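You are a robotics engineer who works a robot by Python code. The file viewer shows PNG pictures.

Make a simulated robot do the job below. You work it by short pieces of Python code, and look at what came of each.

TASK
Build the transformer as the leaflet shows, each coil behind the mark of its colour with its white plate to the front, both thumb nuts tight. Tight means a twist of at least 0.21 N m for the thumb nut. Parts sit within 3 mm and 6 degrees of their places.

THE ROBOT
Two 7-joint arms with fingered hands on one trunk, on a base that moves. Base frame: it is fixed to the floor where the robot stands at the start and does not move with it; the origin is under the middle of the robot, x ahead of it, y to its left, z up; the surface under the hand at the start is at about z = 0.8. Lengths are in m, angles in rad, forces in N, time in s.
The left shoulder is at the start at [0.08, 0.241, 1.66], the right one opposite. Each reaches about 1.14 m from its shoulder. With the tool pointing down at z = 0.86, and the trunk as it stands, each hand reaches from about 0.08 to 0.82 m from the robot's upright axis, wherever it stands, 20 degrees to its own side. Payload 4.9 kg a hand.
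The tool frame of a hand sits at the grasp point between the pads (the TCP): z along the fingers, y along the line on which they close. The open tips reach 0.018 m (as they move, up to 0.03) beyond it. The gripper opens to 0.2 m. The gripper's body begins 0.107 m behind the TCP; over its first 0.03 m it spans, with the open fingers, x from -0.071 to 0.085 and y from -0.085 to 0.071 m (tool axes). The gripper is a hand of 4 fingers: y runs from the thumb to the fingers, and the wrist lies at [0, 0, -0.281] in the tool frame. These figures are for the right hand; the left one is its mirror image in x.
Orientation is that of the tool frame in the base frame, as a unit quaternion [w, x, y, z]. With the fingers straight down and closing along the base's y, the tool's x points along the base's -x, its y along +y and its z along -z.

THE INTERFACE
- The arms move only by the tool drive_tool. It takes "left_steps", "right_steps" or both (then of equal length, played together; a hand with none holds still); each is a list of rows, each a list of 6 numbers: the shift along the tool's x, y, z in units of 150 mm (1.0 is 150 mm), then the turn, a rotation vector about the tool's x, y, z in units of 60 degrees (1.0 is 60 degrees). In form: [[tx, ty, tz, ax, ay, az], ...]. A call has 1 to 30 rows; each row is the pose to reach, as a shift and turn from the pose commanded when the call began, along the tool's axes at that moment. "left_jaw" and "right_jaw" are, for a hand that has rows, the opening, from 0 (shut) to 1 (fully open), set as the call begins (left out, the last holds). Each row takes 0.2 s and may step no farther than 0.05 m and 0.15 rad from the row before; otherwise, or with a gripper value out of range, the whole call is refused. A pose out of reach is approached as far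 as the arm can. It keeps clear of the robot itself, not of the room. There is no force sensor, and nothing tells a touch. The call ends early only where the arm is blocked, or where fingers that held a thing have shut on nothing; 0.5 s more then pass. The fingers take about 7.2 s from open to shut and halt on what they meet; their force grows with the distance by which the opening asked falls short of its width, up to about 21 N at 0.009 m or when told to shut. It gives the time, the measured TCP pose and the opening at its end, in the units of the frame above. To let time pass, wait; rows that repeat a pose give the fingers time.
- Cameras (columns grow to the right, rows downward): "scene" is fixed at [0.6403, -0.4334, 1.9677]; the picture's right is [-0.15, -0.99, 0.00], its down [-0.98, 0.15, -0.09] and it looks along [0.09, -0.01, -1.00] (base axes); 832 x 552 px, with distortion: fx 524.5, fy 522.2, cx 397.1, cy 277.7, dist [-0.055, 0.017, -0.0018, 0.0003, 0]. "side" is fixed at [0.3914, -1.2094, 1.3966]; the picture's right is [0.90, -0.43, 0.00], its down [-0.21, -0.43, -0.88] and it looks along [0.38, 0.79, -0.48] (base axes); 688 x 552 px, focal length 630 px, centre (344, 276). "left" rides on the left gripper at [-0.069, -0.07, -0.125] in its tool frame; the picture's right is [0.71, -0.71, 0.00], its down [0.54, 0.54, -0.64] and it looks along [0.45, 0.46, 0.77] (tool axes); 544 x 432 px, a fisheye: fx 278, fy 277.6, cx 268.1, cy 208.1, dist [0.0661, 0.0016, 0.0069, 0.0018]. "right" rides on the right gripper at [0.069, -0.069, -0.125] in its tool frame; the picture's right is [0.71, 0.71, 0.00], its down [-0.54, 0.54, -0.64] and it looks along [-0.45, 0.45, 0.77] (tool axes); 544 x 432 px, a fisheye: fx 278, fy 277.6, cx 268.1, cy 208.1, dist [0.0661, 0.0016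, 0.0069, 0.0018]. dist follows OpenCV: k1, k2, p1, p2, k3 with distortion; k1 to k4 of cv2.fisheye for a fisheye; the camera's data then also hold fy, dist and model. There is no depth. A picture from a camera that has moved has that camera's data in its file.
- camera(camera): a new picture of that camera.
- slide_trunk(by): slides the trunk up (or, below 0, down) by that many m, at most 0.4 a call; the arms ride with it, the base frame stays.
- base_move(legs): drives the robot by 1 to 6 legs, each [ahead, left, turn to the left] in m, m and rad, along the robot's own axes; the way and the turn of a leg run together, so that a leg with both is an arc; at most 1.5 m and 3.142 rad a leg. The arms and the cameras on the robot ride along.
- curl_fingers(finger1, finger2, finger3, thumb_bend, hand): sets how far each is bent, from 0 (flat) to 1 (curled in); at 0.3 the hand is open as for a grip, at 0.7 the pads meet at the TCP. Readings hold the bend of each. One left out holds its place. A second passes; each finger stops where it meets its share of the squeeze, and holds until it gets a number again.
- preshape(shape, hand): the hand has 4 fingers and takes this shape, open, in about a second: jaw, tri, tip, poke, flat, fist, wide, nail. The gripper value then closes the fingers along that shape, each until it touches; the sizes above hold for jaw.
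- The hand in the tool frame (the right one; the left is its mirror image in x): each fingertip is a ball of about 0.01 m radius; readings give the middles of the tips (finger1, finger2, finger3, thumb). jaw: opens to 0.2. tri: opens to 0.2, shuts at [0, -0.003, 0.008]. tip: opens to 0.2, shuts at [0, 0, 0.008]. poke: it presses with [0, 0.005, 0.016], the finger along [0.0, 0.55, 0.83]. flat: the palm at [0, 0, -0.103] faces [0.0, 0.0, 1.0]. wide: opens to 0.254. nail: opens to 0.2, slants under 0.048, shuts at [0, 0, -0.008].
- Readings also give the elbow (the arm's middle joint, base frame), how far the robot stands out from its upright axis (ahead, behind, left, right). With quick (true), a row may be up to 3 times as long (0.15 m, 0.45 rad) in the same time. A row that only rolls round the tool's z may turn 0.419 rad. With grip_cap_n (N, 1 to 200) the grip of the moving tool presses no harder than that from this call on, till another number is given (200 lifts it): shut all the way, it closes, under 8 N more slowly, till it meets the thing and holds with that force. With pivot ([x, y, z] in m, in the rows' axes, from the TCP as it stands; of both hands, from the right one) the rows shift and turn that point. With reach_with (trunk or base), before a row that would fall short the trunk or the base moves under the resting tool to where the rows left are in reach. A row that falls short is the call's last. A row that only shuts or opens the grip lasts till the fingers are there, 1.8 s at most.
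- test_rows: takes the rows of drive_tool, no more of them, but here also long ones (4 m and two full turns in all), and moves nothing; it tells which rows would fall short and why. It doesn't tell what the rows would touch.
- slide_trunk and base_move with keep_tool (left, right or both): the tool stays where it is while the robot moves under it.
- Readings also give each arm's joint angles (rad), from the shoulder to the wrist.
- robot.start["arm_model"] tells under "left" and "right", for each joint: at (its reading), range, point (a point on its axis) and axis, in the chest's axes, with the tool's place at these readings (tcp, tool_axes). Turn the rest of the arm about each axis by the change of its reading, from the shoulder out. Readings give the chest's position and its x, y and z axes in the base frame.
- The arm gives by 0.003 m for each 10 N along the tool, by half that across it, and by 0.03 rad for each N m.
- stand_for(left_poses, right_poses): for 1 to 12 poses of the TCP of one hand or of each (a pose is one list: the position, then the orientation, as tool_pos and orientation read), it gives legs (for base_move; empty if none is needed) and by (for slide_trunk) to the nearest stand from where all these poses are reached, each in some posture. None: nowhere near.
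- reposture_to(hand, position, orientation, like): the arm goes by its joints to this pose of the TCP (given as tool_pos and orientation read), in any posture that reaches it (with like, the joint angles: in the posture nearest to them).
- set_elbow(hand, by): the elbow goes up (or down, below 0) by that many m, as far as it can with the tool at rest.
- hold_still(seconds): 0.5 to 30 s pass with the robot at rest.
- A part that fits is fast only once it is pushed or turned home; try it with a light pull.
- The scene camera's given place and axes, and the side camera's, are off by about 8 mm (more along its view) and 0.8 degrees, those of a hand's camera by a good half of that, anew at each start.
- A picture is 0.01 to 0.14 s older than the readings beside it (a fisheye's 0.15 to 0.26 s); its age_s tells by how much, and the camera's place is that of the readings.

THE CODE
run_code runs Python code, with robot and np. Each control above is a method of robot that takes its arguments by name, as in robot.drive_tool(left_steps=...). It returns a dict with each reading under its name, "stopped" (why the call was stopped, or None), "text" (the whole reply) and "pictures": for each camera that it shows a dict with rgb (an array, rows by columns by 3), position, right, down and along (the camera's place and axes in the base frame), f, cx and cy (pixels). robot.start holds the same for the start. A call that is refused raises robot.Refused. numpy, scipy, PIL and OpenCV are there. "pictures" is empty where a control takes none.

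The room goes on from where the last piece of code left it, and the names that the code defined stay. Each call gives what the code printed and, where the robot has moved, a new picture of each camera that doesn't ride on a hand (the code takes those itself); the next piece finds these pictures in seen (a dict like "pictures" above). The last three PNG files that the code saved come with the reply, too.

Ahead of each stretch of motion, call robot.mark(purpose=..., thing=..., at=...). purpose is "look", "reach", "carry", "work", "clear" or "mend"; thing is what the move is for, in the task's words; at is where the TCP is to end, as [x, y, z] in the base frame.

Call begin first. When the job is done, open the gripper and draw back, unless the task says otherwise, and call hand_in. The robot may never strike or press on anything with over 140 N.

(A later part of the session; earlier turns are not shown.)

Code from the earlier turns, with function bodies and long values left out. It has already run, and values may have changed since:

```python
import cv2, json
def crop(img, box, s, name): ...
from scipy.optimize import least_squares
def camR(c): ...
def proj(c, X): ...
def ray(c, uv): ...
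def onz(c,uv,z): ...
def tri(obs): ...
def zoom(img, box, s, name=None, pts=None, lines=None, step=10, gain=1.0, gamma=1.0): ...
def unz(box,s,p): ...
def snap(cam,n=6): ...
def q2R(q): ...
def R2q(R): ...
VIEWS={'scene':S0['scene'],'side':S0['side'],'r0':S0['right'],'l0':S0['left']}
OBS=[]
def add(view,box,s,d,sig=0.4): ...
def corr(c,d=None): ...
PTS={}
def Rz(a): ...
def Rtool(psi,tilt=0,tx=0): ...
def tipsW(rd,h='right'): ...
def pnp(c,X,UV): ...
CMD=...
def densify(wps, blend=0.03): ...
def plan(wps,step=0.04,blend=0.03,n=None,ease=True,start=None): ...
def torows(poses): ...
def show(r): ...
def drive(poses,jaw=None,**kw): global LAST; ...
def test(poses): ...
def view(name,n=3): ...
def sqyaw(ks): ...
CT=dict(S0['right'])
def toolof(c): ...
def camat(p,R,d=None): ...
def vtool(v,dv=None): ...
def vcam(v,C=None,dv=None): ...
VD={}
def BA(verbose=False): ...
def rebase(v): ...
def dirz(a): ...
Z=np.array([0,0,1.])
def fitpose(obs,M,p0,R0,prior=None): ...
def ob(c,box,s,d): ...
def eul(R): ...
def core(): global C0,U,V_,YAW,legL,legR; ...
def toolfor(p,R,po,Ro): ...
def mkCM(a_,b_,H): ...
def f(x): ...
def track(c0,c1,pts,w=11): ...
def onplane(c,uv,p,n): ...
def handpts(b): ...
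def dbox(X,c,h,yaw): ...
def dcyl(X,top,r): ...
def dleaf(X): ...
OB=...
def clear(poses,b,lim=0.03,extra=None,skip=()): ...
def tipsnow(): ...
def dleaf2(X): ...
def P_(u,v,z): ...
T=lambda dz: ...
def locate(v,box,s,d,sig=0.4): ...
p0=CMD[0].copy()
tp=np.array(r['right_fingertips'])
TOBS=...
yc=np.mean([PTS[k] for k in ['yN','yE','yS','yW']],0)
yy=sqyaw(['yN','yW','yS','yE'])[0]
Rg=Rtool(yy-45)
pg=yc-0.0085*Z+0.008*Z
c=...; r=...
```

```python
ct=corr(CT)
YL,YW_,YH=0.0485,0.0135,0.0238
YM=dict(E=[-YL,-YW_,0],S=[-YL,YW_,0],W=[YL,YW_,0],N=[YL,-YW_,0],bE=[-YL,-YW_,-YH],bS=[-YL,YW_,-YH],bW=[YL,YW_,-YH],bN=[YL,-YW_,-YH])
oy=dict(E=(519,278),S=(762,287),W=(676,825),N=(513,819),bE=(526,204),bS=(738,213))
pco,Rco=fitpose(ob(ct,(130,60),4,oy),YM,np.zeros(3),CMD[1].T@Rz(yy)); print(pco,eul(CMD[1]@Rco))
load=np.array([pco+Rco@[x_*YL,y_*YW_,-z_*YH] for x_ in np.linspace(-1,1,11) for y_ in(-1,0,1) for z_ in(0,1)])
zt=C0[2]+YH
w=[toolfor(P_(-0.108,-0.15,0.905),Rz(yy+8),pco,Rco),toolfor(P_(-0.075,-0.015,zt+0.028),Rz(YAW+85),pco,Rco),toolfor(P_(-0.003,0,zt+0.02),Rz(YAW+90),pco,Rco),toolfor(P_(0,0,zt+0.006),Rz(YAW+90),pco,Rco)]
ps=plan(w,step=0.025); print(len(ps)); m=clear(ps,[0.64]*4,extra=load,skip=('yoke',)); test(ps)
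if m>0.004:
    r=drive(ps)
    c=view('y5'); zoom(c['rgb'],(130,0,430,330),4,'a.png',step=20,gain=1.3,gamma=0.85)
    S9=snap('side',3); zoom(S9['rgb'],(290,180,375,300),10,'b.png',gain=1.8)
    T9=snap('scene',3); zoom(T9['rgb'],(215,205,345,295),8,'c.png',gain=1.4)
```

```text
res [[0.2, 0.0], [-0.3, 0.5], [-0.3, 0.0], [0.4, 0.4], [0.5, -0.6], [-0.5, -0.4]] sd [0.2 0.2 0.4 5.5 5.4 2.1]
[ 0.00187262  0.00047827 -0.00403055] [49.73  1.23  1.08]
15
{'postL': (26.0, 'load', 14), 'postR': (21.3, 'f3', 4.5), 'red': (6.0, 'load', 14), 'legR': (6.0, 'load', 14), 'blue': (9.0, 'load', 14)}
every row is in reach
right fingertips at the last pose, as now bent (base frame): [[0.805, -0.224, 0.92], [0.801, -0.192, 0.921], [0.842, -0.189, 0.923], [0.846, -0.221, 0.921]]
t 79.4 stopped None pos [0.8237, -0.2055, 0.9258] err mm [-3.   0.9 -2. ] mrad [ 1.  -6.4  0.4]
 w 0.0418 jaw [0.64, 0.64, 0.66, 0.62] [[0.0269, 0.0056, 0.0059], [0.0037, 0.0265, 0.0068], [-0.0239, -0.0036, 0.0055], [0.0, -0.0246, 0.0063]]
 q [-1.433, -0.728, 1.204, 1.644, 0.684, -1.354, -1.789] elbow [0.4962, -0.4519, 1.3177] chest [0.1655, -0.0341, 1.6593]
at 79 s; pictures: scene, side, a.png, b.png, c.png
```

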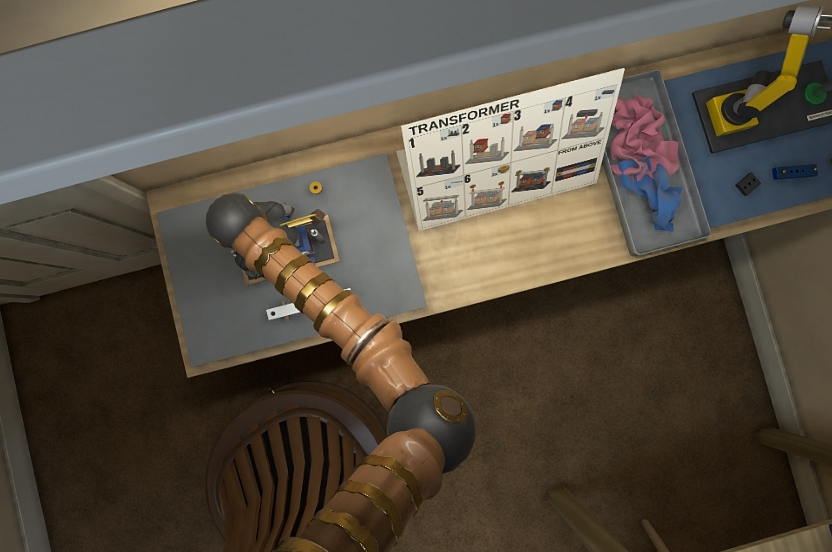

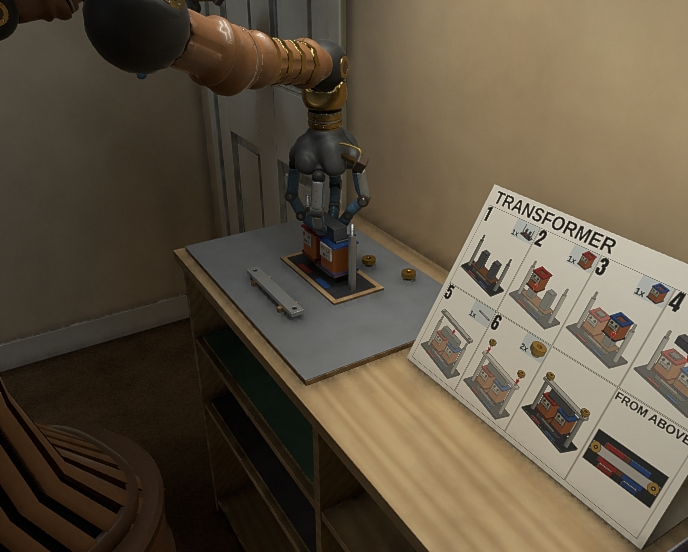

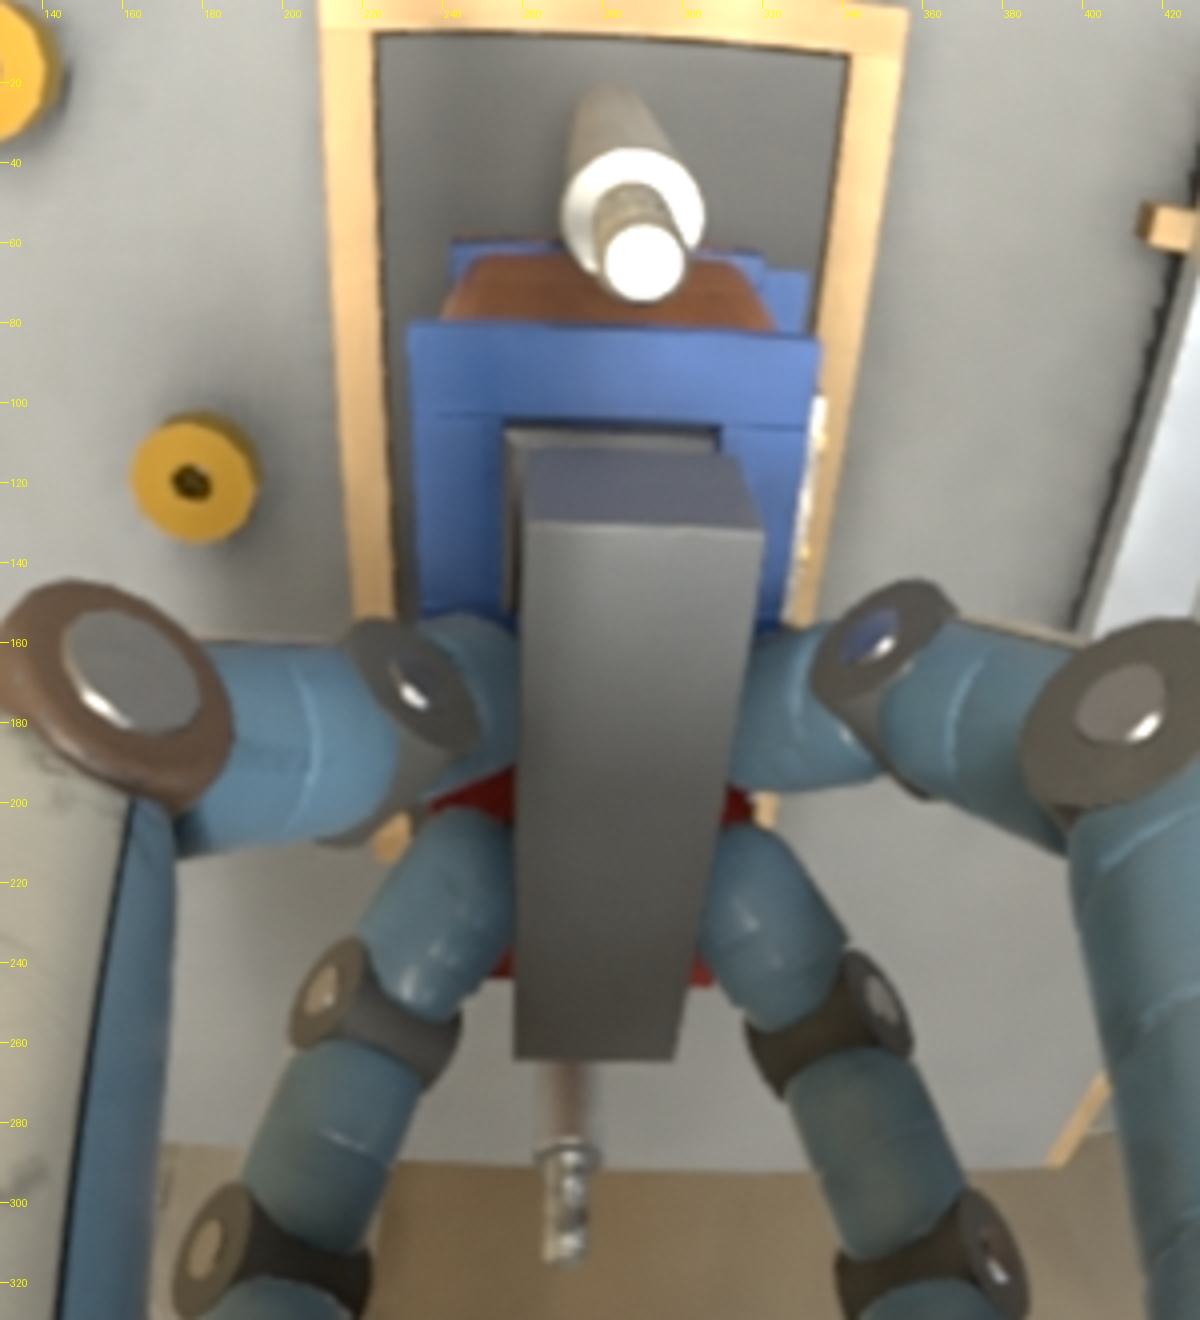

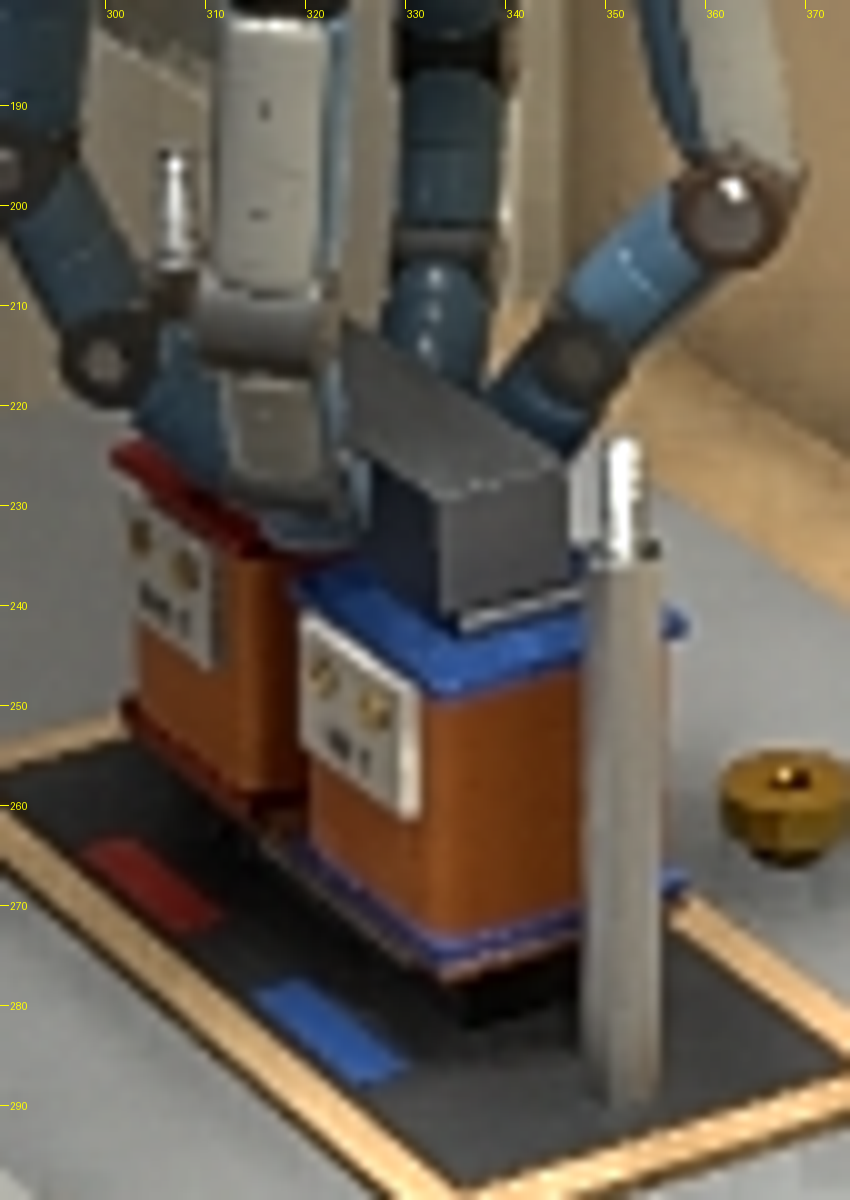

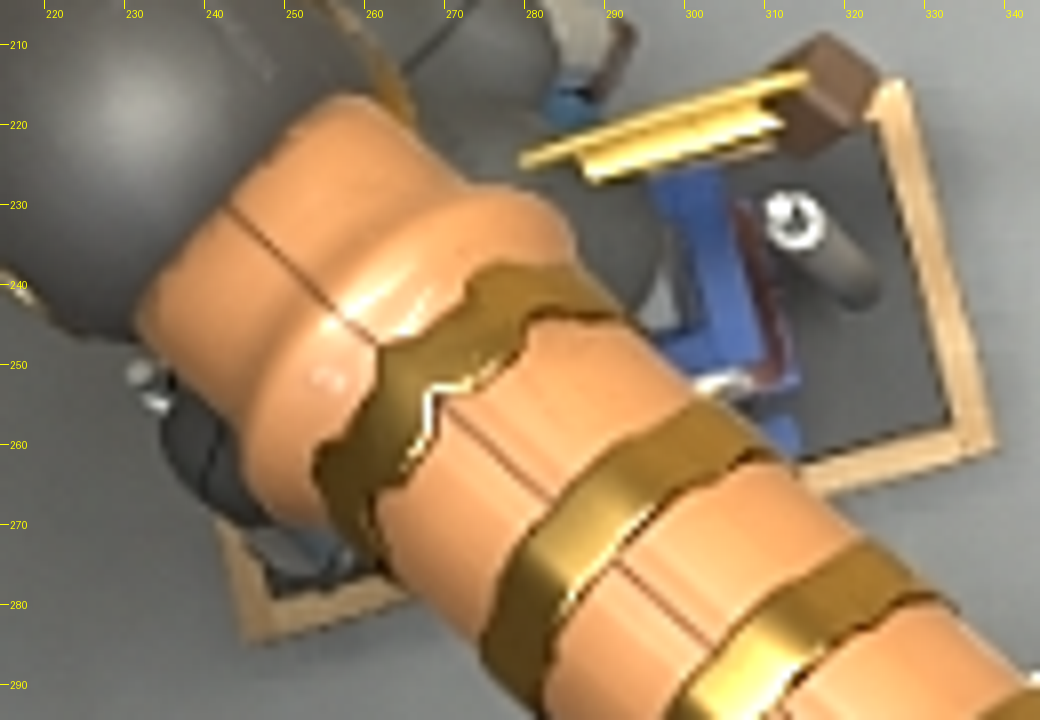

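```python
locate('y5',(130,0),4,dict(fiBR=(373,31),fiFR=(850,53),foFR=(908,10),shR=(633,215),sR=(644,262),n1=(191,483),shL=(567,1157),sL=(565,1258),matFL=(1048,1166),lRBR=(505,432)))
BA(); core(); B=np.c_[U,V_,Z]
oy=dict(E=(521,521),S=(765,531),W=(673,1061),N=(512,1059),bE=(529,446),bS=(740,456))
o=ob(vcam('y5'),(130,0),4,oy); o2=ob(vcam('side'),(290,180),10,dict(S=(440,499),E=(569,464),bS=(443,617)))
for oo in (o,o+o2):
    p,R=fitpose(oo,YM,C0+0.03*Z,Rz(YAW+90)); print(eul(R),np.round((p+R@[0,0,-YH]-C0)@B*1000,1))
print((PTS['sL']+PTS['sR']-2*C0)@B*500)
for k,rr in (('sR',41),('shR',71)):
    q=[uv for v,kk,uv,_ in OBS if v=='y5' and kk==k][0]; print(k,2*np.linalg.norm(onz(vcam('y5'),q+[rr/4,0],PTS[k][2])-onz(vcam('y5'),q,PTS[k][2])))
```

```text
y5 dv [ 1.3 -0.4 -0.6  3.2  6.   1.7] res [[0.3, 0.6], [0.2, 0.8], [0.7, -1.0], [-0.4, -0.8], [-1.2, -0.4], [-0.2, 0.2], [0.9, -0.3], [0.3, 0.6], [-1.9, -0.5], [1.4, 0.9]]
scene [ 1.7  2.9 -1.3 11.8  5.4  7.8] +- [2.9 3.  1.7 2.6 2.6 1.4]
side [-1.8 -1.9  5.7 -3.3  6.6  1.7] +- [1.6 1.5 1.7 1.3 1.4 1.2]
right [-6.2 -5.3  2.3 -1.3  2.7  1.1] +- [0.3 0.3 0.4 1.  1.1 1.2]
scene rms 0.22 [] 
r0 rms 0.31 [('sR', [0.2, 1.1])] [-0.8 -0.6  0.2 -1.9  0.7  0.3]
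side rms 0.35 [('riS', [-1.3, 0.2]), ('riN', [1.2, 0.5])] 
l0 rms 0.3 [] 
r1 rms 0.33 [] [ 0.4  0.4 -0.5  0.  -0.2 -0.1]
r2 rms 0.21 [] [ 0.1 -0.8 -1.7 -0.2  0.1  0.7]
r3 rms 0.35 [] [-0.4 -0.3 -0.3 -0.3  0.2 -0.6]
r7 rms 0.15 [] [-0.1  0.3  0.1 -0.1 -0.6 -0.4]
r9 rms 0.29 [] [-0.3  0.2  1.  -1.2 -0.7 -0.5]
r13 rms 0.33 [] [ 0.3 -0.5 -1.1 -0.2 -1.2  1.6]
r11 rms 0.37 [] [ 0.6 -0.5  0.5 -1.5 -0.5 -0.6]
b1 rms 0.27 [] [ 0.1 -0.1 -0.3  0.3 -0.4 -1.1]
b2 rms 0.26 [] [ 0.6  0.5 -0.5  0.4 -0.8 -0.4]
b5 rms 0.38 [('pFR', [-1.1, 0.2])] [-0.2  2.4 -0.3  1.6  0.8  2. ]
b6 rms 0.39 [('shL', [1.2, 0.3])] [-0.7 -1.6  2.1 -0.7  1.3 -0.4]
b7 rms 0.32 [('shR', [-0.1, -1.0])] [-0.1  1.6 -0.3  0.3 -0.6 -0. ]
b9 rms 0.28 [] [-0.1  0.1  0.9  0.4 -0.9 -0.5]
y1 rms 0.31 [] [-1.3  0.1 -0.  -0.6 -0.2  1.2]
y2 rms 0.2 [] [ 0.1  0.5  1.8  0.9  0.3 -0.2]
y5 rms 0.43 [('matFL', [-1.3, 0.0])] [ 1.  -0.3 -0.4  1.   1.7  0.6]
tips [[-0.1, -0.5], [-0.8, -1.7], [1.6, 0.2], [-0.4, -0.2], [-1.0, -0.0], [1.1, 3.2], [0.3, -0.1], [-0.8, -0.1], [0.0, 3.3], [-1.2, 3.2]]
legs [ 0.8212 -0.173   0.902 ] [ 0.8291 -0.2425  0.902 ] studs [ 0.816  -0.1263  0.9483] [ 0.8343 -0.2889  0.9485] yaw 6.5
res [[0.5, 0.1], [-0.4, 0.6], [-0.1, 0.5], [0.3, -0.1], [0.3, -0.7], [-0.6, -0.5]] sd [0.1 0.2 0.4 4.3 6.4 2.1]
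[96.2   0.44 -0.59] [-3.   0.3  2.6]
res [[0.8, -0.0], [-0.5, 0.5], [-0.1, 0.5], [0.3, -0.2], [0.4, -0.5], [-0.7, -0.3], [0.2, -0.2], [0.2, -0.1], [0.2, -0.1]] sd [0.1 0.2 0.3 3.3 6.2 2. ]
[96.16  0.21 -0.64] [-3.   0.6  2.2]
[-0.00513896  0.13093403 46.42471376]
sR 0.006727729274494289
shR 0.01416114063424347
at 79 s; pictures: none, as the robot has not moved
```

```python
def match(c0,c1,q0,q1,w=15,rng=8):
    T=cv2.getRectSubPix(c0['rgb'].astype(np.float32),(w,w),tuple(map(float,q0))); S=cv2.getRectSubPix(c1['rgb'].astype(np.float32),(w+2*rng,w+2*rng),tuple(map(float,q1)))
    T=cv2.resize(T,None,fx=6,fy=6,interpolation=cv2.INTER_CUBIC); S=cv2.resize(S,None,fx=6,fy=6,interpolation=cv2.INTER_CUBIC)
    m=cv2.matchTemplate(S,T,cv2.TM_CCOEFF_NORMED); _,mx,_,l=cv2.minMaxLoc(m); return np.array(q1)+np.array(l)/6-rng,mx
def follow(v0,v1,skip=()):
    VD[v1]=VD[v0].copy(); d={}
    for vv,k,uv,_ in list(OBS):
        if vv==v0 and k in PTS and k not in skip:
            q1=uv+proj(vcam(v1),PTS[k])[0]-proj(vcam(v0),PTS[k])[0]
            q,mx=match(VIEWS[v0],VIEWS[v1],uv,q1,w=29 if k in('sR','shR','mr','mb') else 15)
            if mx>0.85 and 4<q[1]<428: d[k]=q+0.5
    locate(v1,(0,0),1,d)
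rebase('y5')
pco=CMD[1].T@(p-CMD[0]); Rco=CMD[1].T@R
p0,R0=CMD[0].copy(),CMD[1].copy(); dd=0.003*U-0.0004*V_
r=drive([(p0+dd*0.6,R0),(p0+dd-0.0005*Z,R0),(p0+dd-0.002*Z,R0),(p0+dd-0.003*Z,R0)])
c=view('y6'); follow('y5','y6')
o=[(vcam('y6'),k,match(VIEWS['y5'],c,uv,uv,w=11,rng=5)[0]) for _,k,uv in o]
p,R=fitpose(o,YM,C0+0.03*Z,Rz(YAW+90)); print(eul(R),np.round((p+R@[0,0,-YH]-C0)@B*1000,1))
zoom(c['rgb'],(130,0,430,330),4,'a.png',step=20,gain=1.3,gamma=0.85)
S9=snap('side',3); zoom(S9['rgb'],(290,180,375,300),8,'b.png',gain=1.8)
```

```text
rebase [-3.1 -0.3 -3.1] [-0.2 -6.8  0.1]
t 80.7 stopped None pos [0.8269, -0.2056, 0.9244] err mm [0.4 1.2 2.7] mrad [ 2.  -1.5 -1.5]
 w 0.0418 jaw [0.64, 0.64, 0.66, 0.62] [[0.0269, 0.0056, 0.0059], [0.0037, 0.0265, 0.0068], [-0.0239, -0.0036, 0.0055], [0.0, -0.0246, 0.0063]]
 q [-1.447, -0.728, 1.216, 1.63, 0.686, -1.349, -1.794] elbow [0.4952, -0.453, 1.3165] chest [0.1653, -0.0341, 1.6594]
y6 dv [-0.9 -0.6 -0.1  2.2 -2.6 -1.2] res [[0.1, -0.1], [0.2, 0.0], [-1.0, -0.5], [0.3, 0.0], [-0.2, 0.5], [-0.4, -0.2], [0.9, 0.4]]
res [[1.7, -0.7], [-0.8, 2.3], [-0.1, 2.3], [0.6, -1.3], [0.3, -0.1], [-1.8, -2.6]] sd [0.1 0.2 0.4 4.5 6.5 2.1]
[95.99 -0.93  4.55] [-1.2  2.4 -0.3]
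at 81 s; pictures: scene, side, a.png, b.png
```

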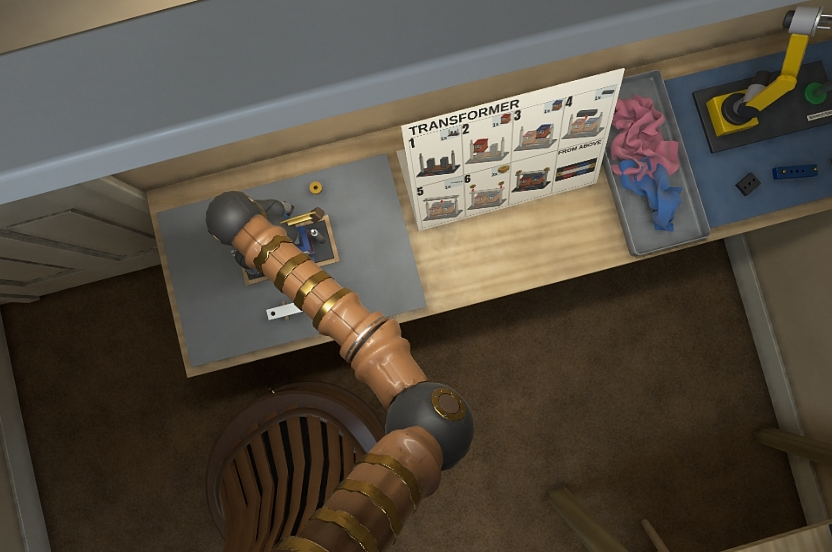

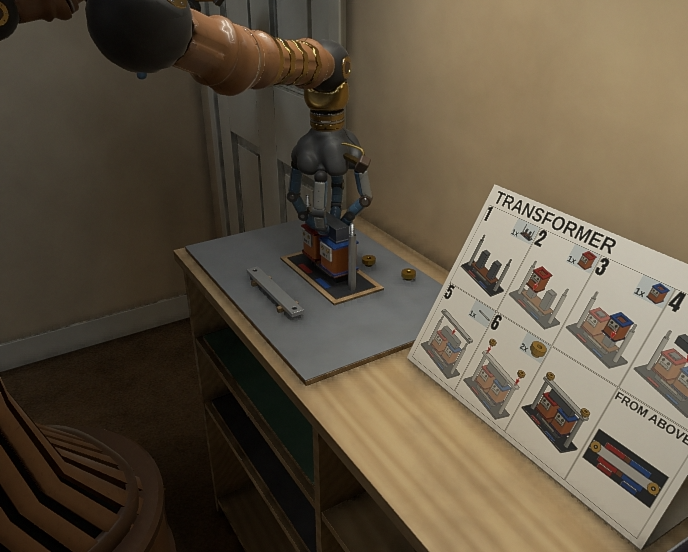

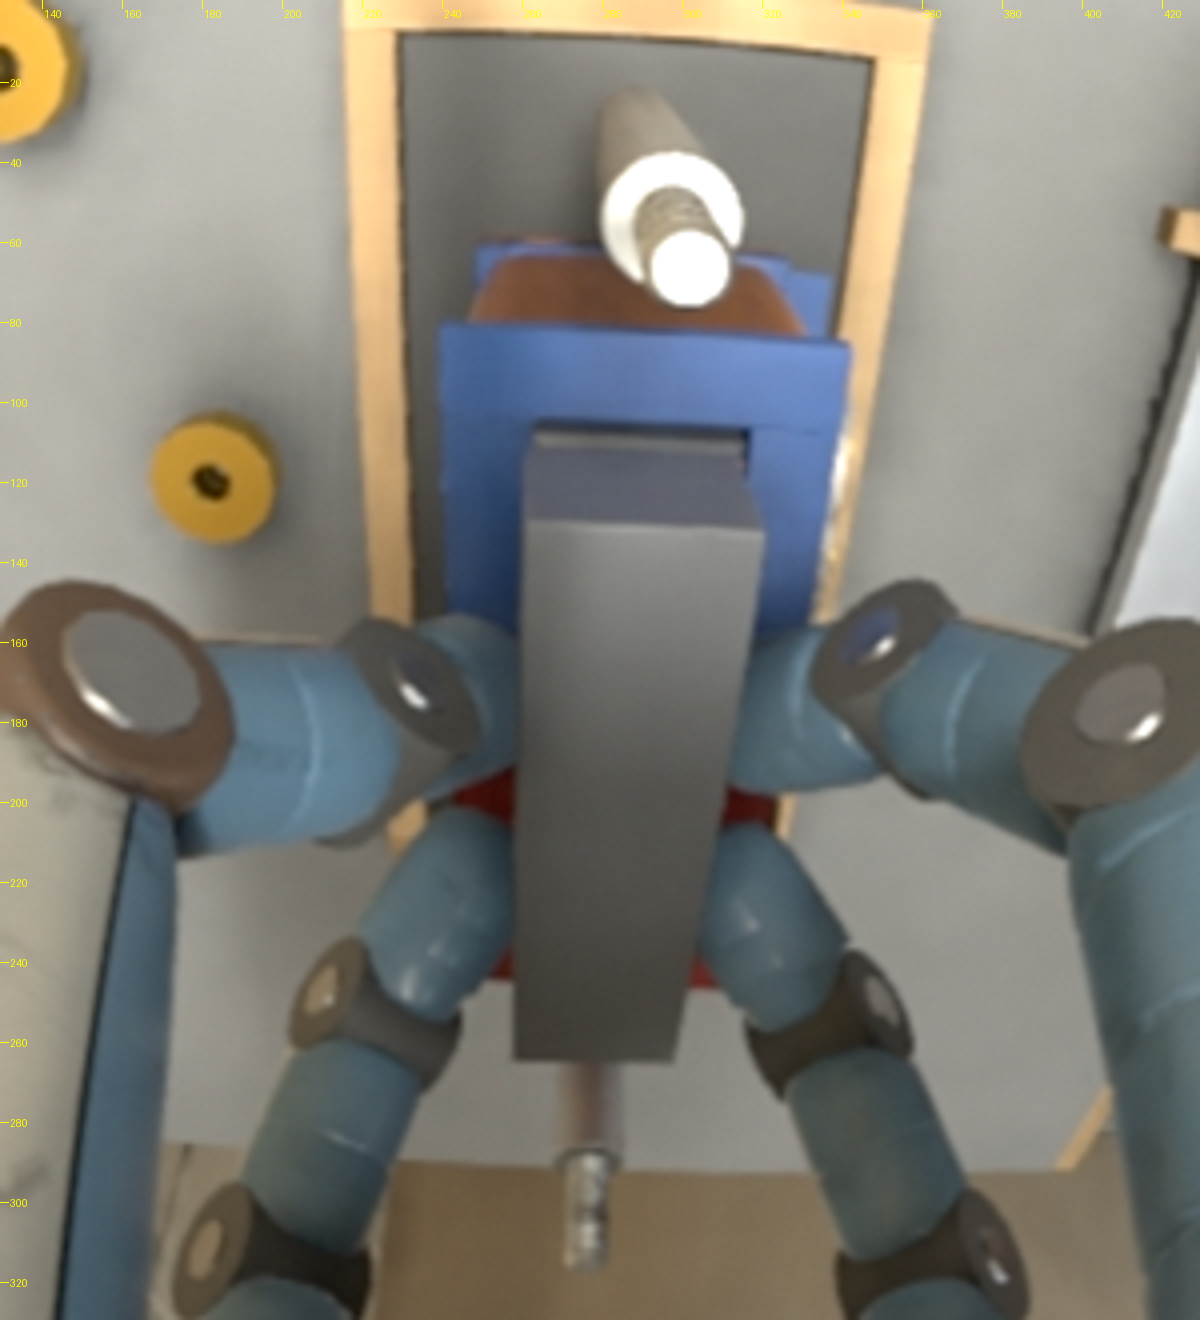

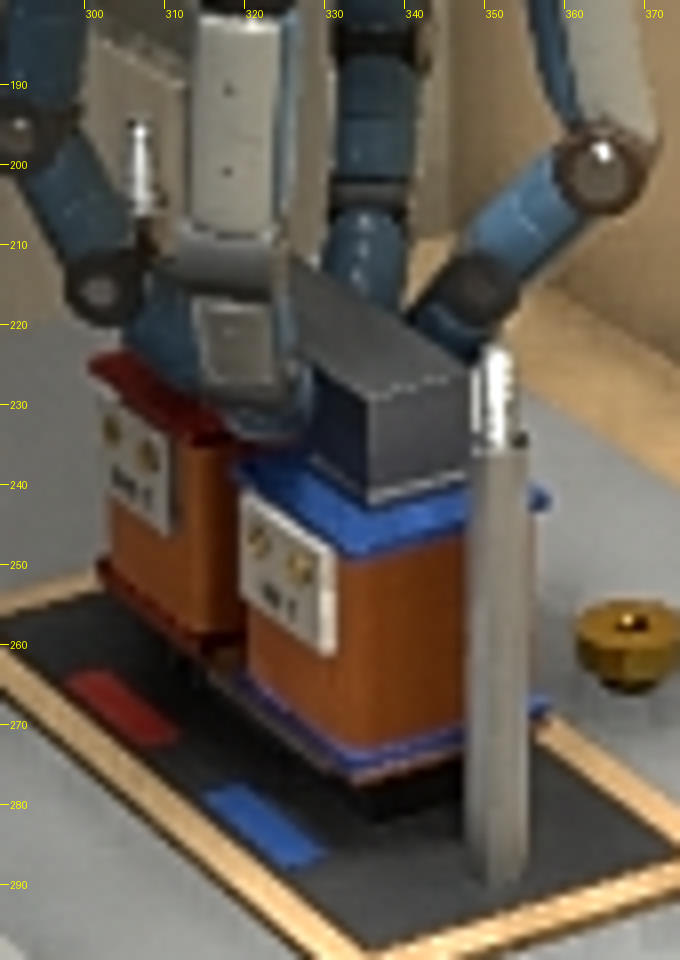

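```python
pt,Rt=vtool('y6'); off=(pt+Rt@(pco+Rco@[0,0,-YH])-C0)@B; print(off*1000,eul(Rt@Rco))
if off[2]>0.0003:
    r=drive([(CMD[0]-(off[2]+0.0008)*Z,CMD[1])])
robot.mark(purpose='clear',thing='yoke',at=(CMD[0]+0.05*Z).tolist())
r=drive([tuple(CMD)],jaw=0.33)
c=view('y7'); follow('y5','y7')
zoom(c['rgb'],(130,0,430,330),4,'a.png',step=20,gain=1.3,gamma=0.85,pts=[proj(vcam('y7'),C0+YH*Z+Rz(YAW+90)@YM[k])[0] for k in ['E','S','W','N','bE','bS']])
```

```text
[1.12373682 0.68313837 0.86799144] [96.07  0.12 -0.92]
t 81.4 stopped None pos [0.8267, -0.2056, 0.9241] err mm [0.2 1.2 4.1] mrad [ 2.  -1.5 -1.5]
 w 0.0418 jaw [0.64, 0.64, 0.66, 0.62] [[0.0259, 0.0061, 0.0048], [0.0037, 0.0265, 0.0068], [-0.0239, -0.0036, 0.0055], [0.0, -0.0246, 0.0063]]
 q [-1.447, -0.728, 1.216, 1.627, 0.688, -1.349, -1.794] elbow [0.4952, -0.453, 1.3165] chest [0.1658, -0.0334, 1.6603]
t 82.9 stopped None pos [0.8267, -0.2045, 0.9215] err mm [0.2 2.3 1.5] mrad [ 2.  -1.5 -1.5]
 w 0.0668 jaw [0.57, 0.57, 0.57, 0.56] [[0.0436, 0.0006, 0.008], [0.0005, 0.0425, 0.0078], [-0.0432, -0.0003, 0.0076], [0.0002, -0.0434, 0.0082]]
 q [-1.449, -0.724, 1.215, 1.625, 0.684, -1.346, -1.792] elbow [0.4962, -0.4489, 1.3173] chest [0.166, -0.0334, 1.6602]
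y7 dv [ 0.4  0.2 -1.   2.8 -2.4 -1.4] res [[0.1, 0.1], [0.1, 0.2], [-0.9, -0.2], [0.1, -0.2], [0.4, 0.0], [0.1, 0.7], [-0.7, -0.7], [0.7, 0.0]]
at 83 s; pictures: scene, side, a.png
```

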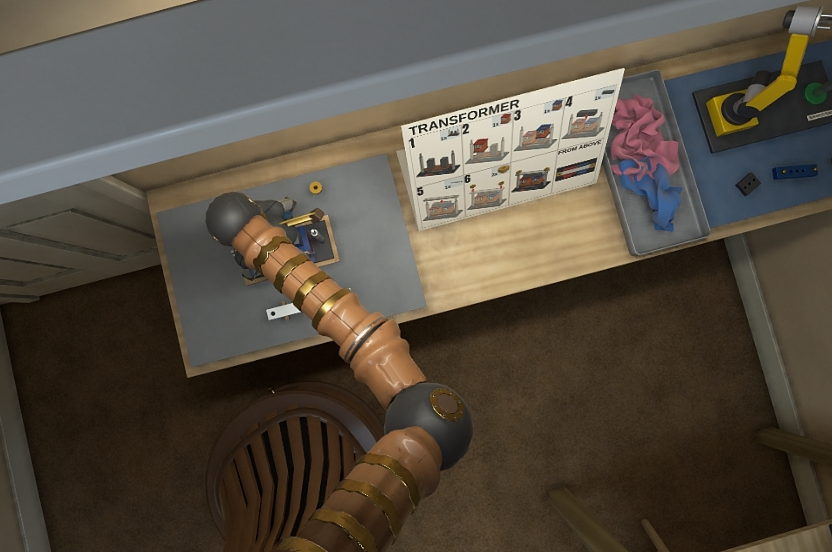

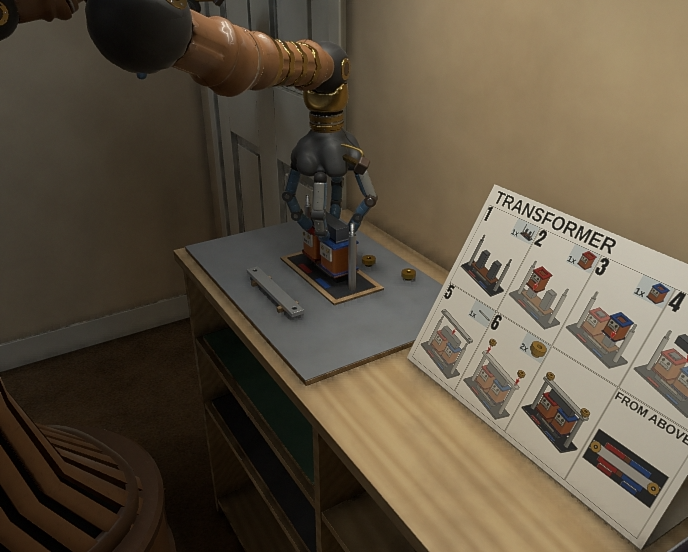

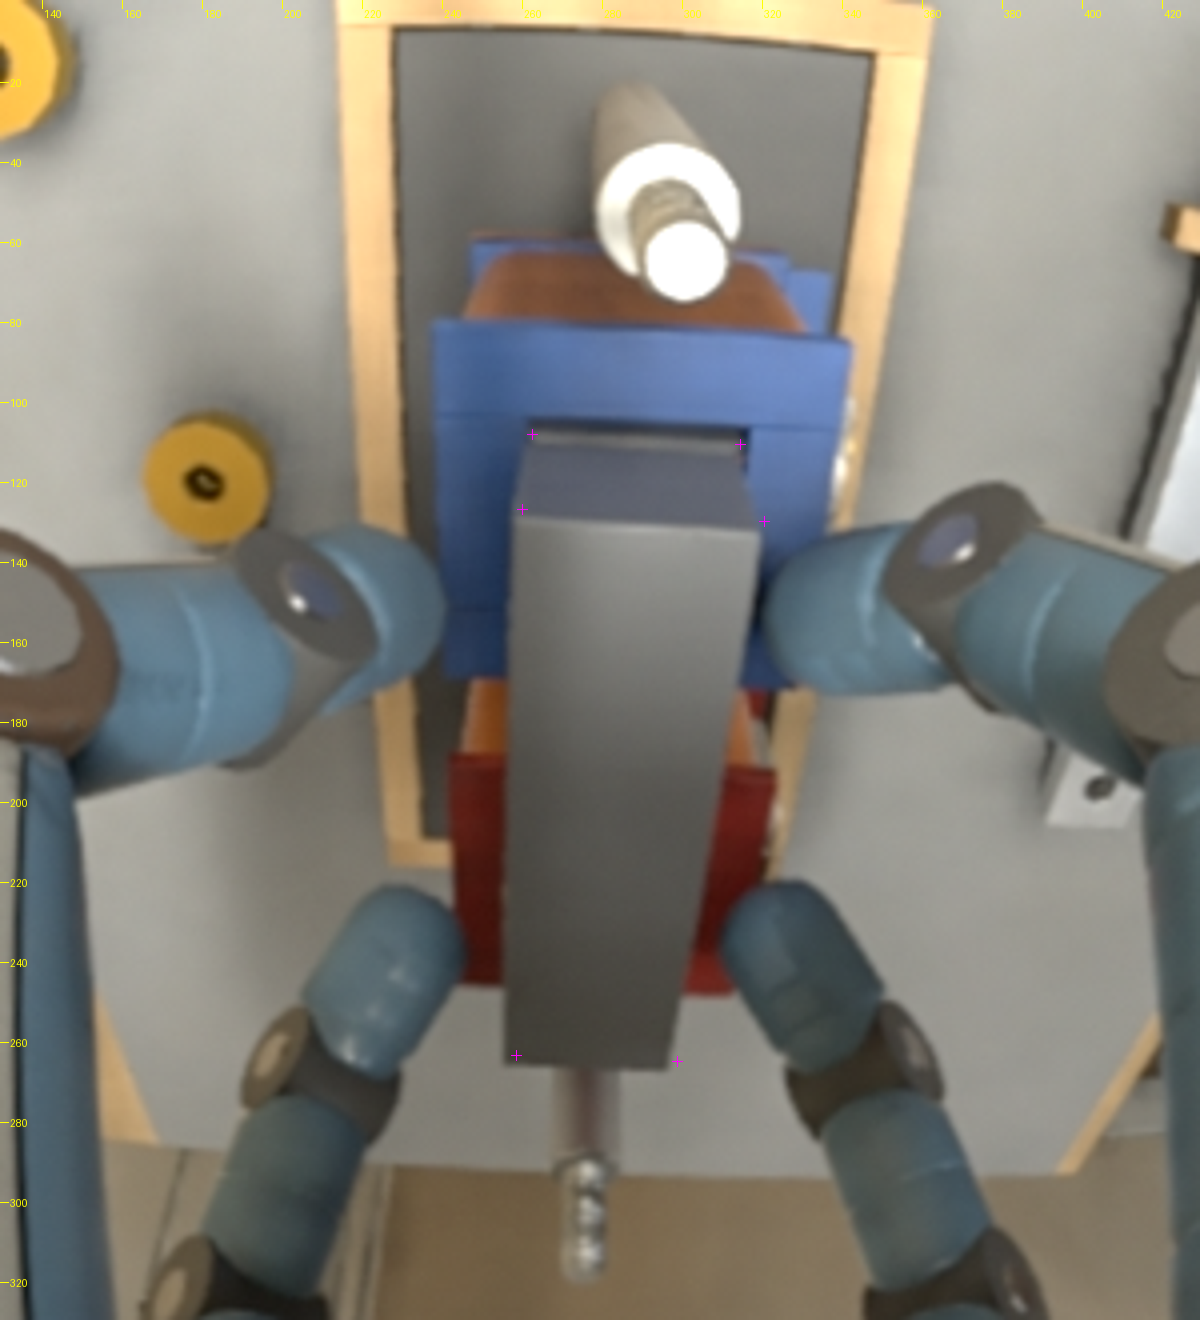

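```python
p,R=fitpose(ob(vcam('y7'),(130,0),4,dict(E=(514,518),S=(760,531),W=(668,1070),N=(501,1065),bE=(527,441),bS=(738,453))),YM,C0+YH*Z,Rz(YAW+90),prior=np.array([1,1,.0003,.002,.002,1])); print(eul(R),np.round((p+R@[0,0,-YH]-C0)@B*1000,1))
def below(c,P,uv):
    s=least_squares(lambda t:proj(c,P-t[0]*Z)[0]-uv,[0.005],x_scale=.001); return s.x[0],s.fun
print('bar thickness',below(vcam('y2'),PTS['cFR'],unz((130,60),4,(981,597))),below(vcam('y2'),PTS['cBR'],unz((130,60),4,(868,673))))
print([np.round((PTS[k]-C0)@B*1000,1) for k in ['hL','hR','cFL','cFR','cBL','cBR']])
print('hole dia',2*np.linalg.norm(onz(vcam('r2'),unz((170,0),5,(286+32,60)),PTS['hL'][2])-onz(vcam('r2'),unz((170,0),5,(286,60)),PTS['hL'][2])))
OB['yoke']=lambda X:dbox(X,C0+.012*Z,np.array([.0135,.0485,.012]),YAW)
rebase('y7')
hc=(PTS['hL']+PTS['hR'])/2; d=PTS['hL']-PTS['hR']; yb=np.degrees(np.arctan2(d[1],d[0])); print(hc,yb)
Rg=Rtool(yb-45); pg=hc-0.004*Z+0.008*Z
p0=CMD[0].copy()
ps=plan([(p0+0.055*Z,CMD[1]),(np.r_[pg[:2],p0[2]+0.04]+0.02*U,Rg),(pg+0.025*Z,Rg)],step=0.03)
m=clear(ps[2:],[0.57]*4); test(ps)
robot.mark(purpose='reach',thing='clamp bar',at=pg.tolist())
if m>0.008:
    r=drive(ps)
    c=view('c1'); zoom(c['rgb'],(60,0,440,330),4,'a.png',step=20,gain=1.0)
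    T9=snap('scene',3); zoom(T9['rgb'],(215,205,345,295),10,'c.png',gain=1.4,pts=[proj(vcam('scene'),C0+YH*Z+Rz(YAW+90)@YM[k])[0] for k in ['E','S','W','N']])
```

```text
res [[0.6, -0.2], [-0.3, 0.3], [-0.6, -0.2], [0.9, -0.8], [0.0, -0.0], [-0.5, 0.2]] sd [0.1 0.1 0.2 1.8 1.9 1.9]
[95.75 -0.09  0.01] [1.3 0.8 0.9]
bar thickness (np.float64(0.008037578146530614), array([ 0.85736727, -0.38165035])) (np.float64(0.007303189490597387), array([ 0.23864176, -0.070823  ]))
[array([-130.3,   60.5,  -74.2]), array([-130.5, -103.3,  -74.3]), array([-142.4,   73.4,  -74.4]), array([-142.7, -115.9,  -74.2]), array([-118.3,   73.2,  -74.2]), array([-118.9, -116.2,  -74.2])]
hole dia 0.009358538161507134
rebase [0.3 1.4 1.8] [ 1.9 -4.8 -1.4]
[ 0.69801539 -0.24380112  0.82769378] 96.46360310229174
{'mat': (27.1, 'f1', 8), 'yoke': (25.4, 'th', 1.25), 'bar': (16.4, 'f2', 8)}
every row is in reach
right fingertips at the last pose, as now bent (base frame): [[0.671, -0.277, 0.85], [0.665, -0.217, 0.85], [0.725, -0.21, 0.849], [0.732, -0.271, 0.85]]
t 85.4 stopped None pos [0.6992, -0.2443, 0.858] err mm [ 1.2 -0.5  1.3] mrad [-0.8  6.3  6.7]
 w 0.0665 jaw [0.57, 0.57, 0.57, 0.56] [[0.0436, 0.0006, 0.008], [-0.0001, 0.042, 0.0076], [-0.0432, -0.0003, 0.0076], [0.0002, -0.0434, 0.0082]]
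 q [-1.127, -0.74, 0.852, 1.712, 0.571, -1.232, -1.737] elbow [0.4044, -0.4815, 1.3122] chest [0.1644, -0.0354, 1.659]
at 85 s; pictures: scene, side, a.png, c.png
```

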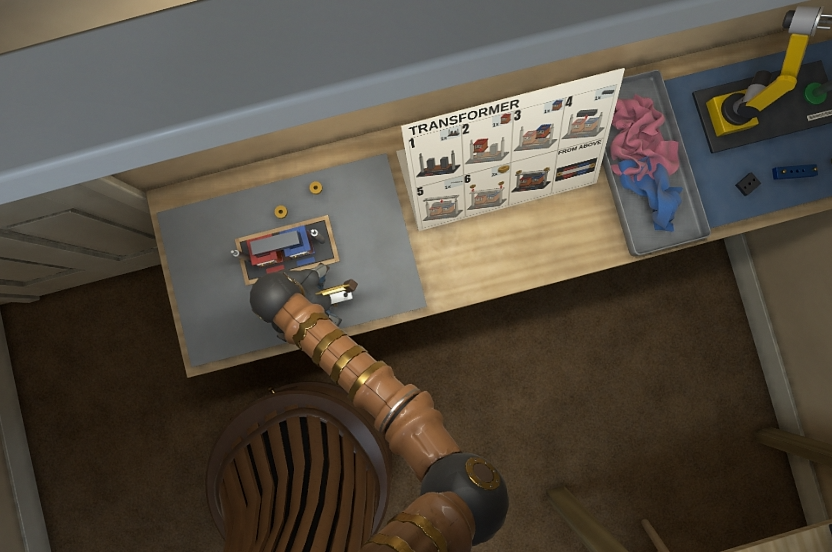

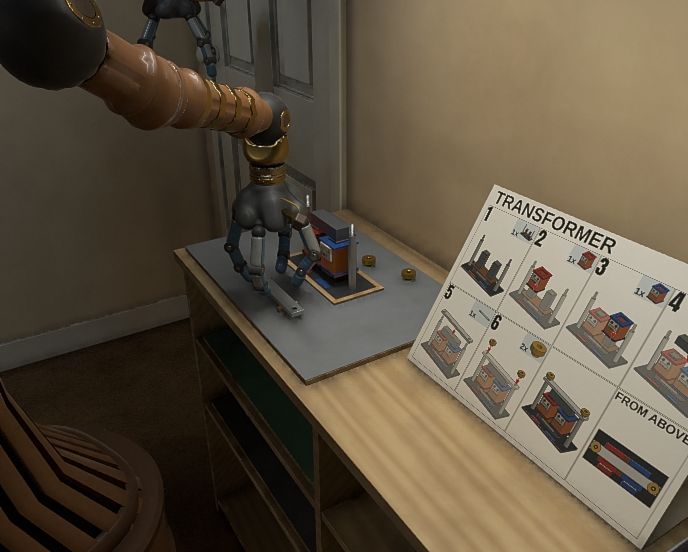

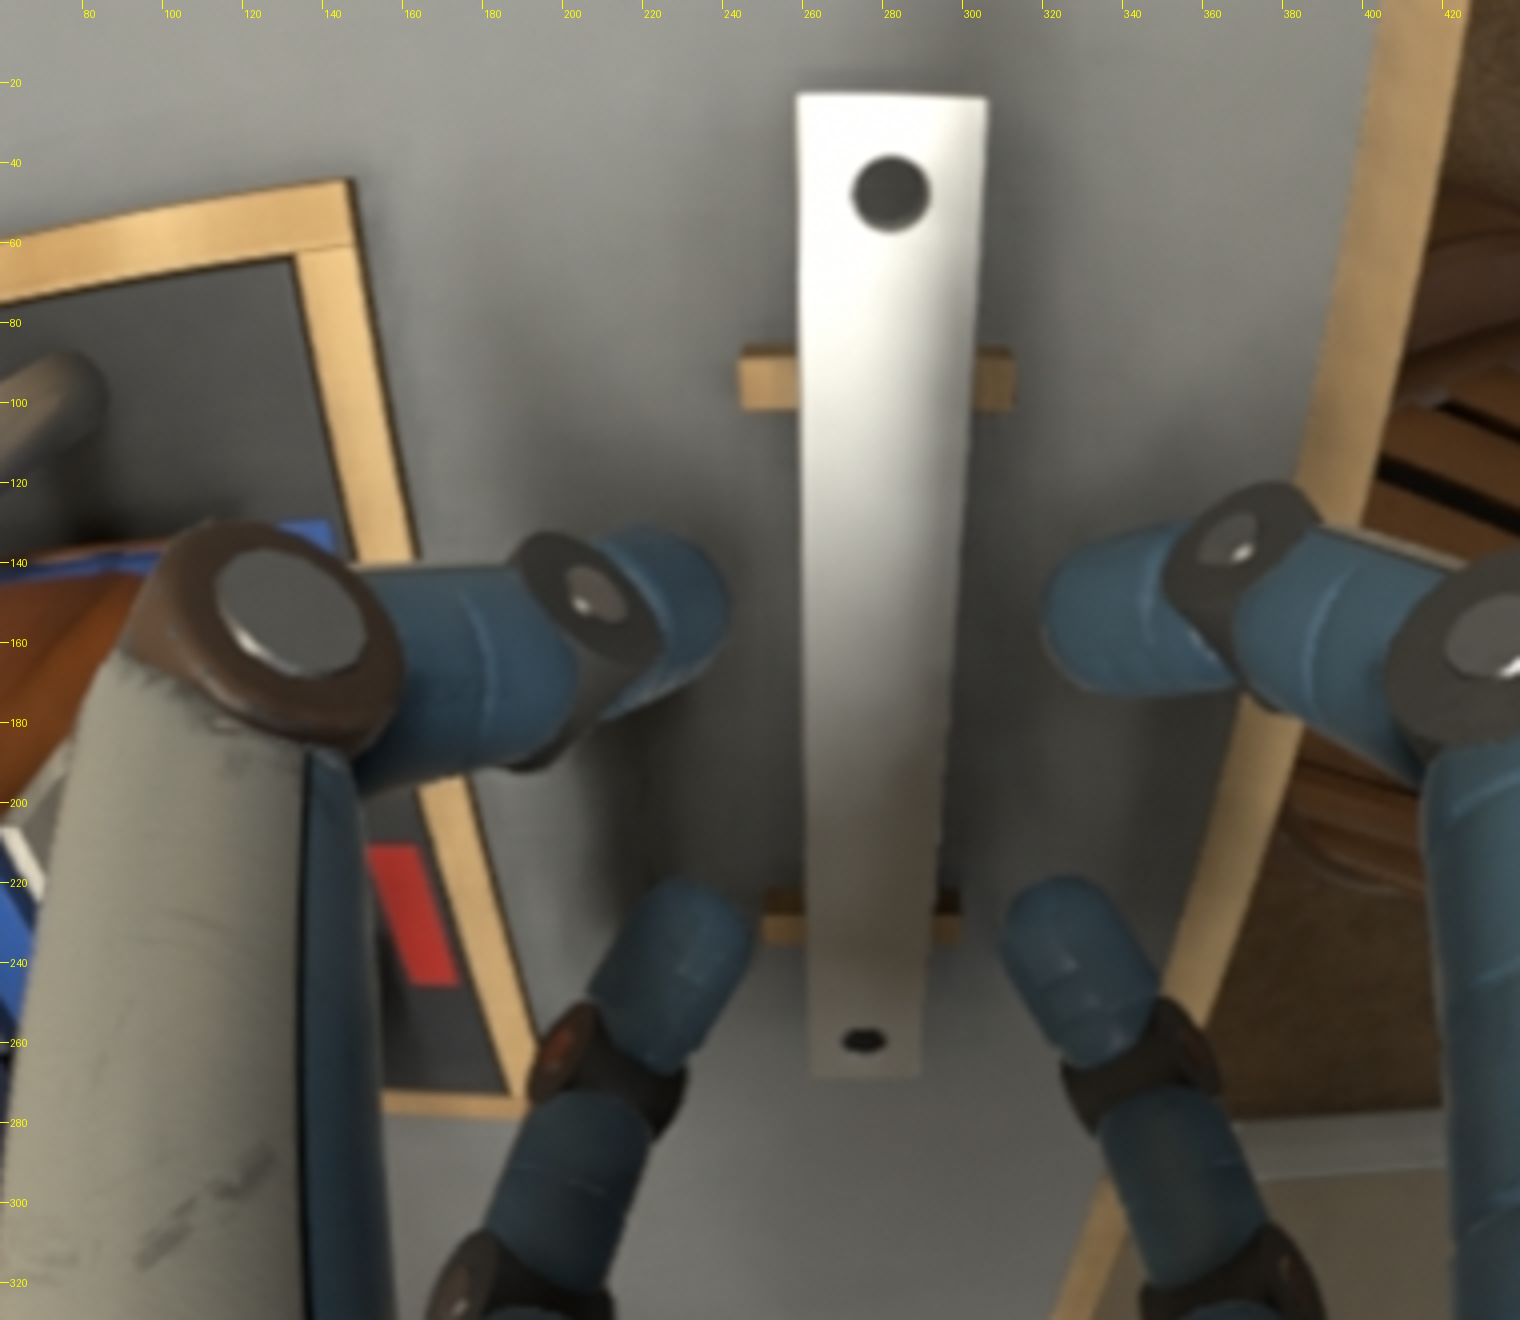

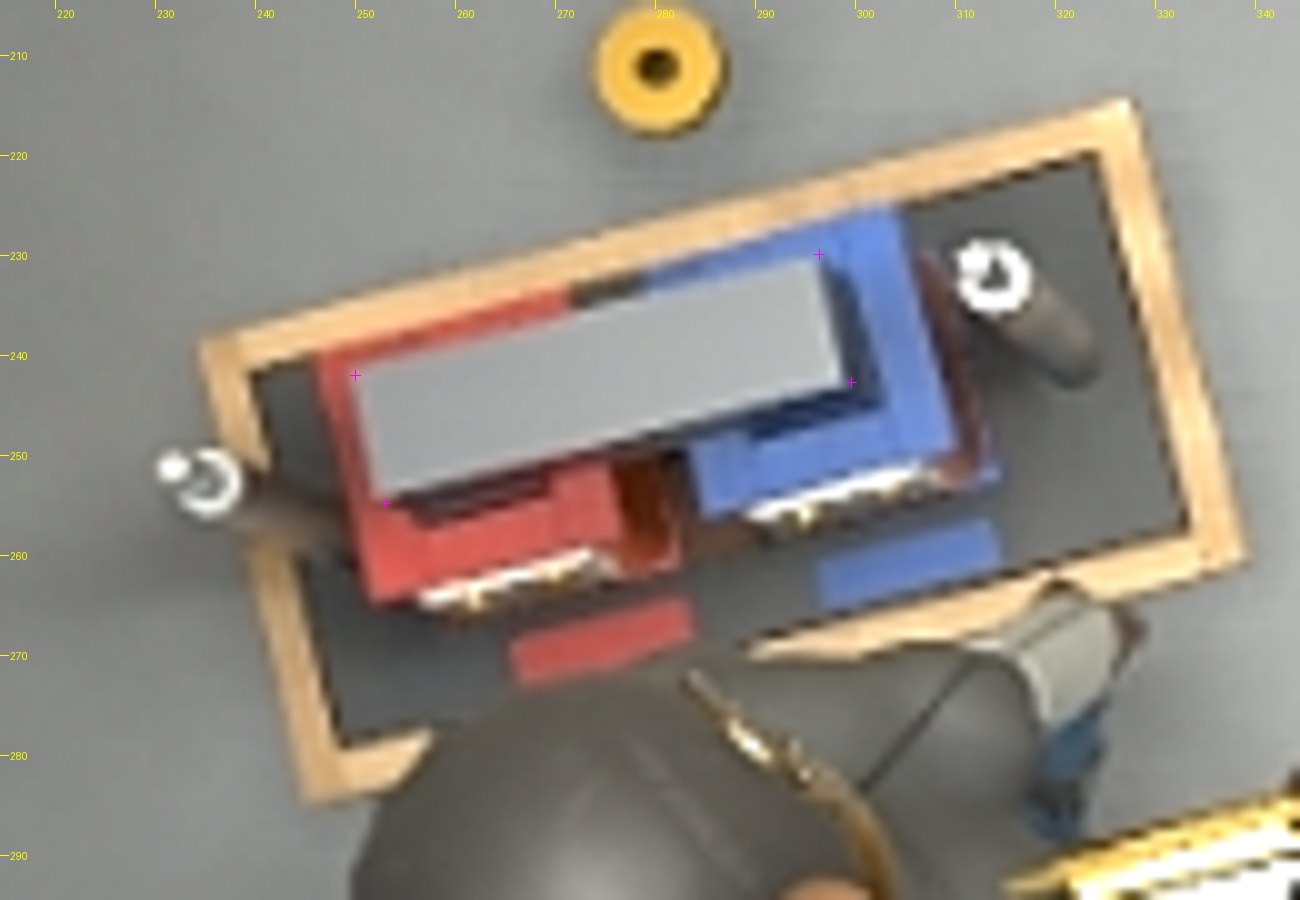

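```python
locate('c1',(60,0),4,dict(hR=(891,193),hL=(864,1040),cBR=(797,94),cFR=(988,98),cBL=(810,1078),cFL=(919,1078),foFR=(346,179),fiFR=(294,255),fiFL=(512,1098)))
rebase('c1')
pg=hc-0.0042*Z+0.008*Z
r=drive(plan([(pg,Rg)],n=4),jaw=0.29)
c=view('c2'); follow('c1','c2'); print((vtool('c2')[0]-pg)@B*1000)
zoom(c['rgb'],(60,0,440,330),4,'a.png',step=20,gain=1.0,pts=proj(vcam('c2'),[PTS[k] for k in ['hL','hR','cBR','cFR']]))
```

```text
c1 dv [-0.5 -0.3  0.7 -4.7  0.  -1.3] res [[-0.4, -0.1], [0.3, 0.3], [0.2, -0.6], [0.4, -0.1], [-0.2, -0.0], [-0.2, -0.1], [-0.1, 0.3], [0.1, 0.7], [-0.2, -0.5]]
rebase [ 0.4 -1.2  2.5] [-7.9  6.9  4.3]
t 86.7 stopped None pos [0.6989, -0.2421, 0.8306] err mm [ 0.9  1.7 -0.9] mrad [ 8.  -2.8 -4.9]
 w 0.0565 jaw [0.6, 0.59, 0.59, 0.59] [[0.0357, -0.0007, 0.0074], [0.0, 0.0362, 0.0081], [-0.0368, 0.0002, 0.0086], [0.0002, -0.0368, 0.0071]]
 q [-1.133, -0.71, 0.845, 1.637, 0.557, -1.171, -1.749] elbow [0.4065, -0.4732, 1.3054] chest [0.1643, -0.0336, 1.6602]
c2 dv [-0.9  0.1 -0.2 -4.8 -2.2  1.3] res [[-0.1, 0.3], [-0.0, -0.4], [0.2, 0.1], [0.1, -0.5], [-0.2, 0.1], [0.2, 0.6], [-0.2, -0.2]]
[ 0.57057791 -0.21300726 -0.43682182]
at 87 s; pictures: scene, side, a.png
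```

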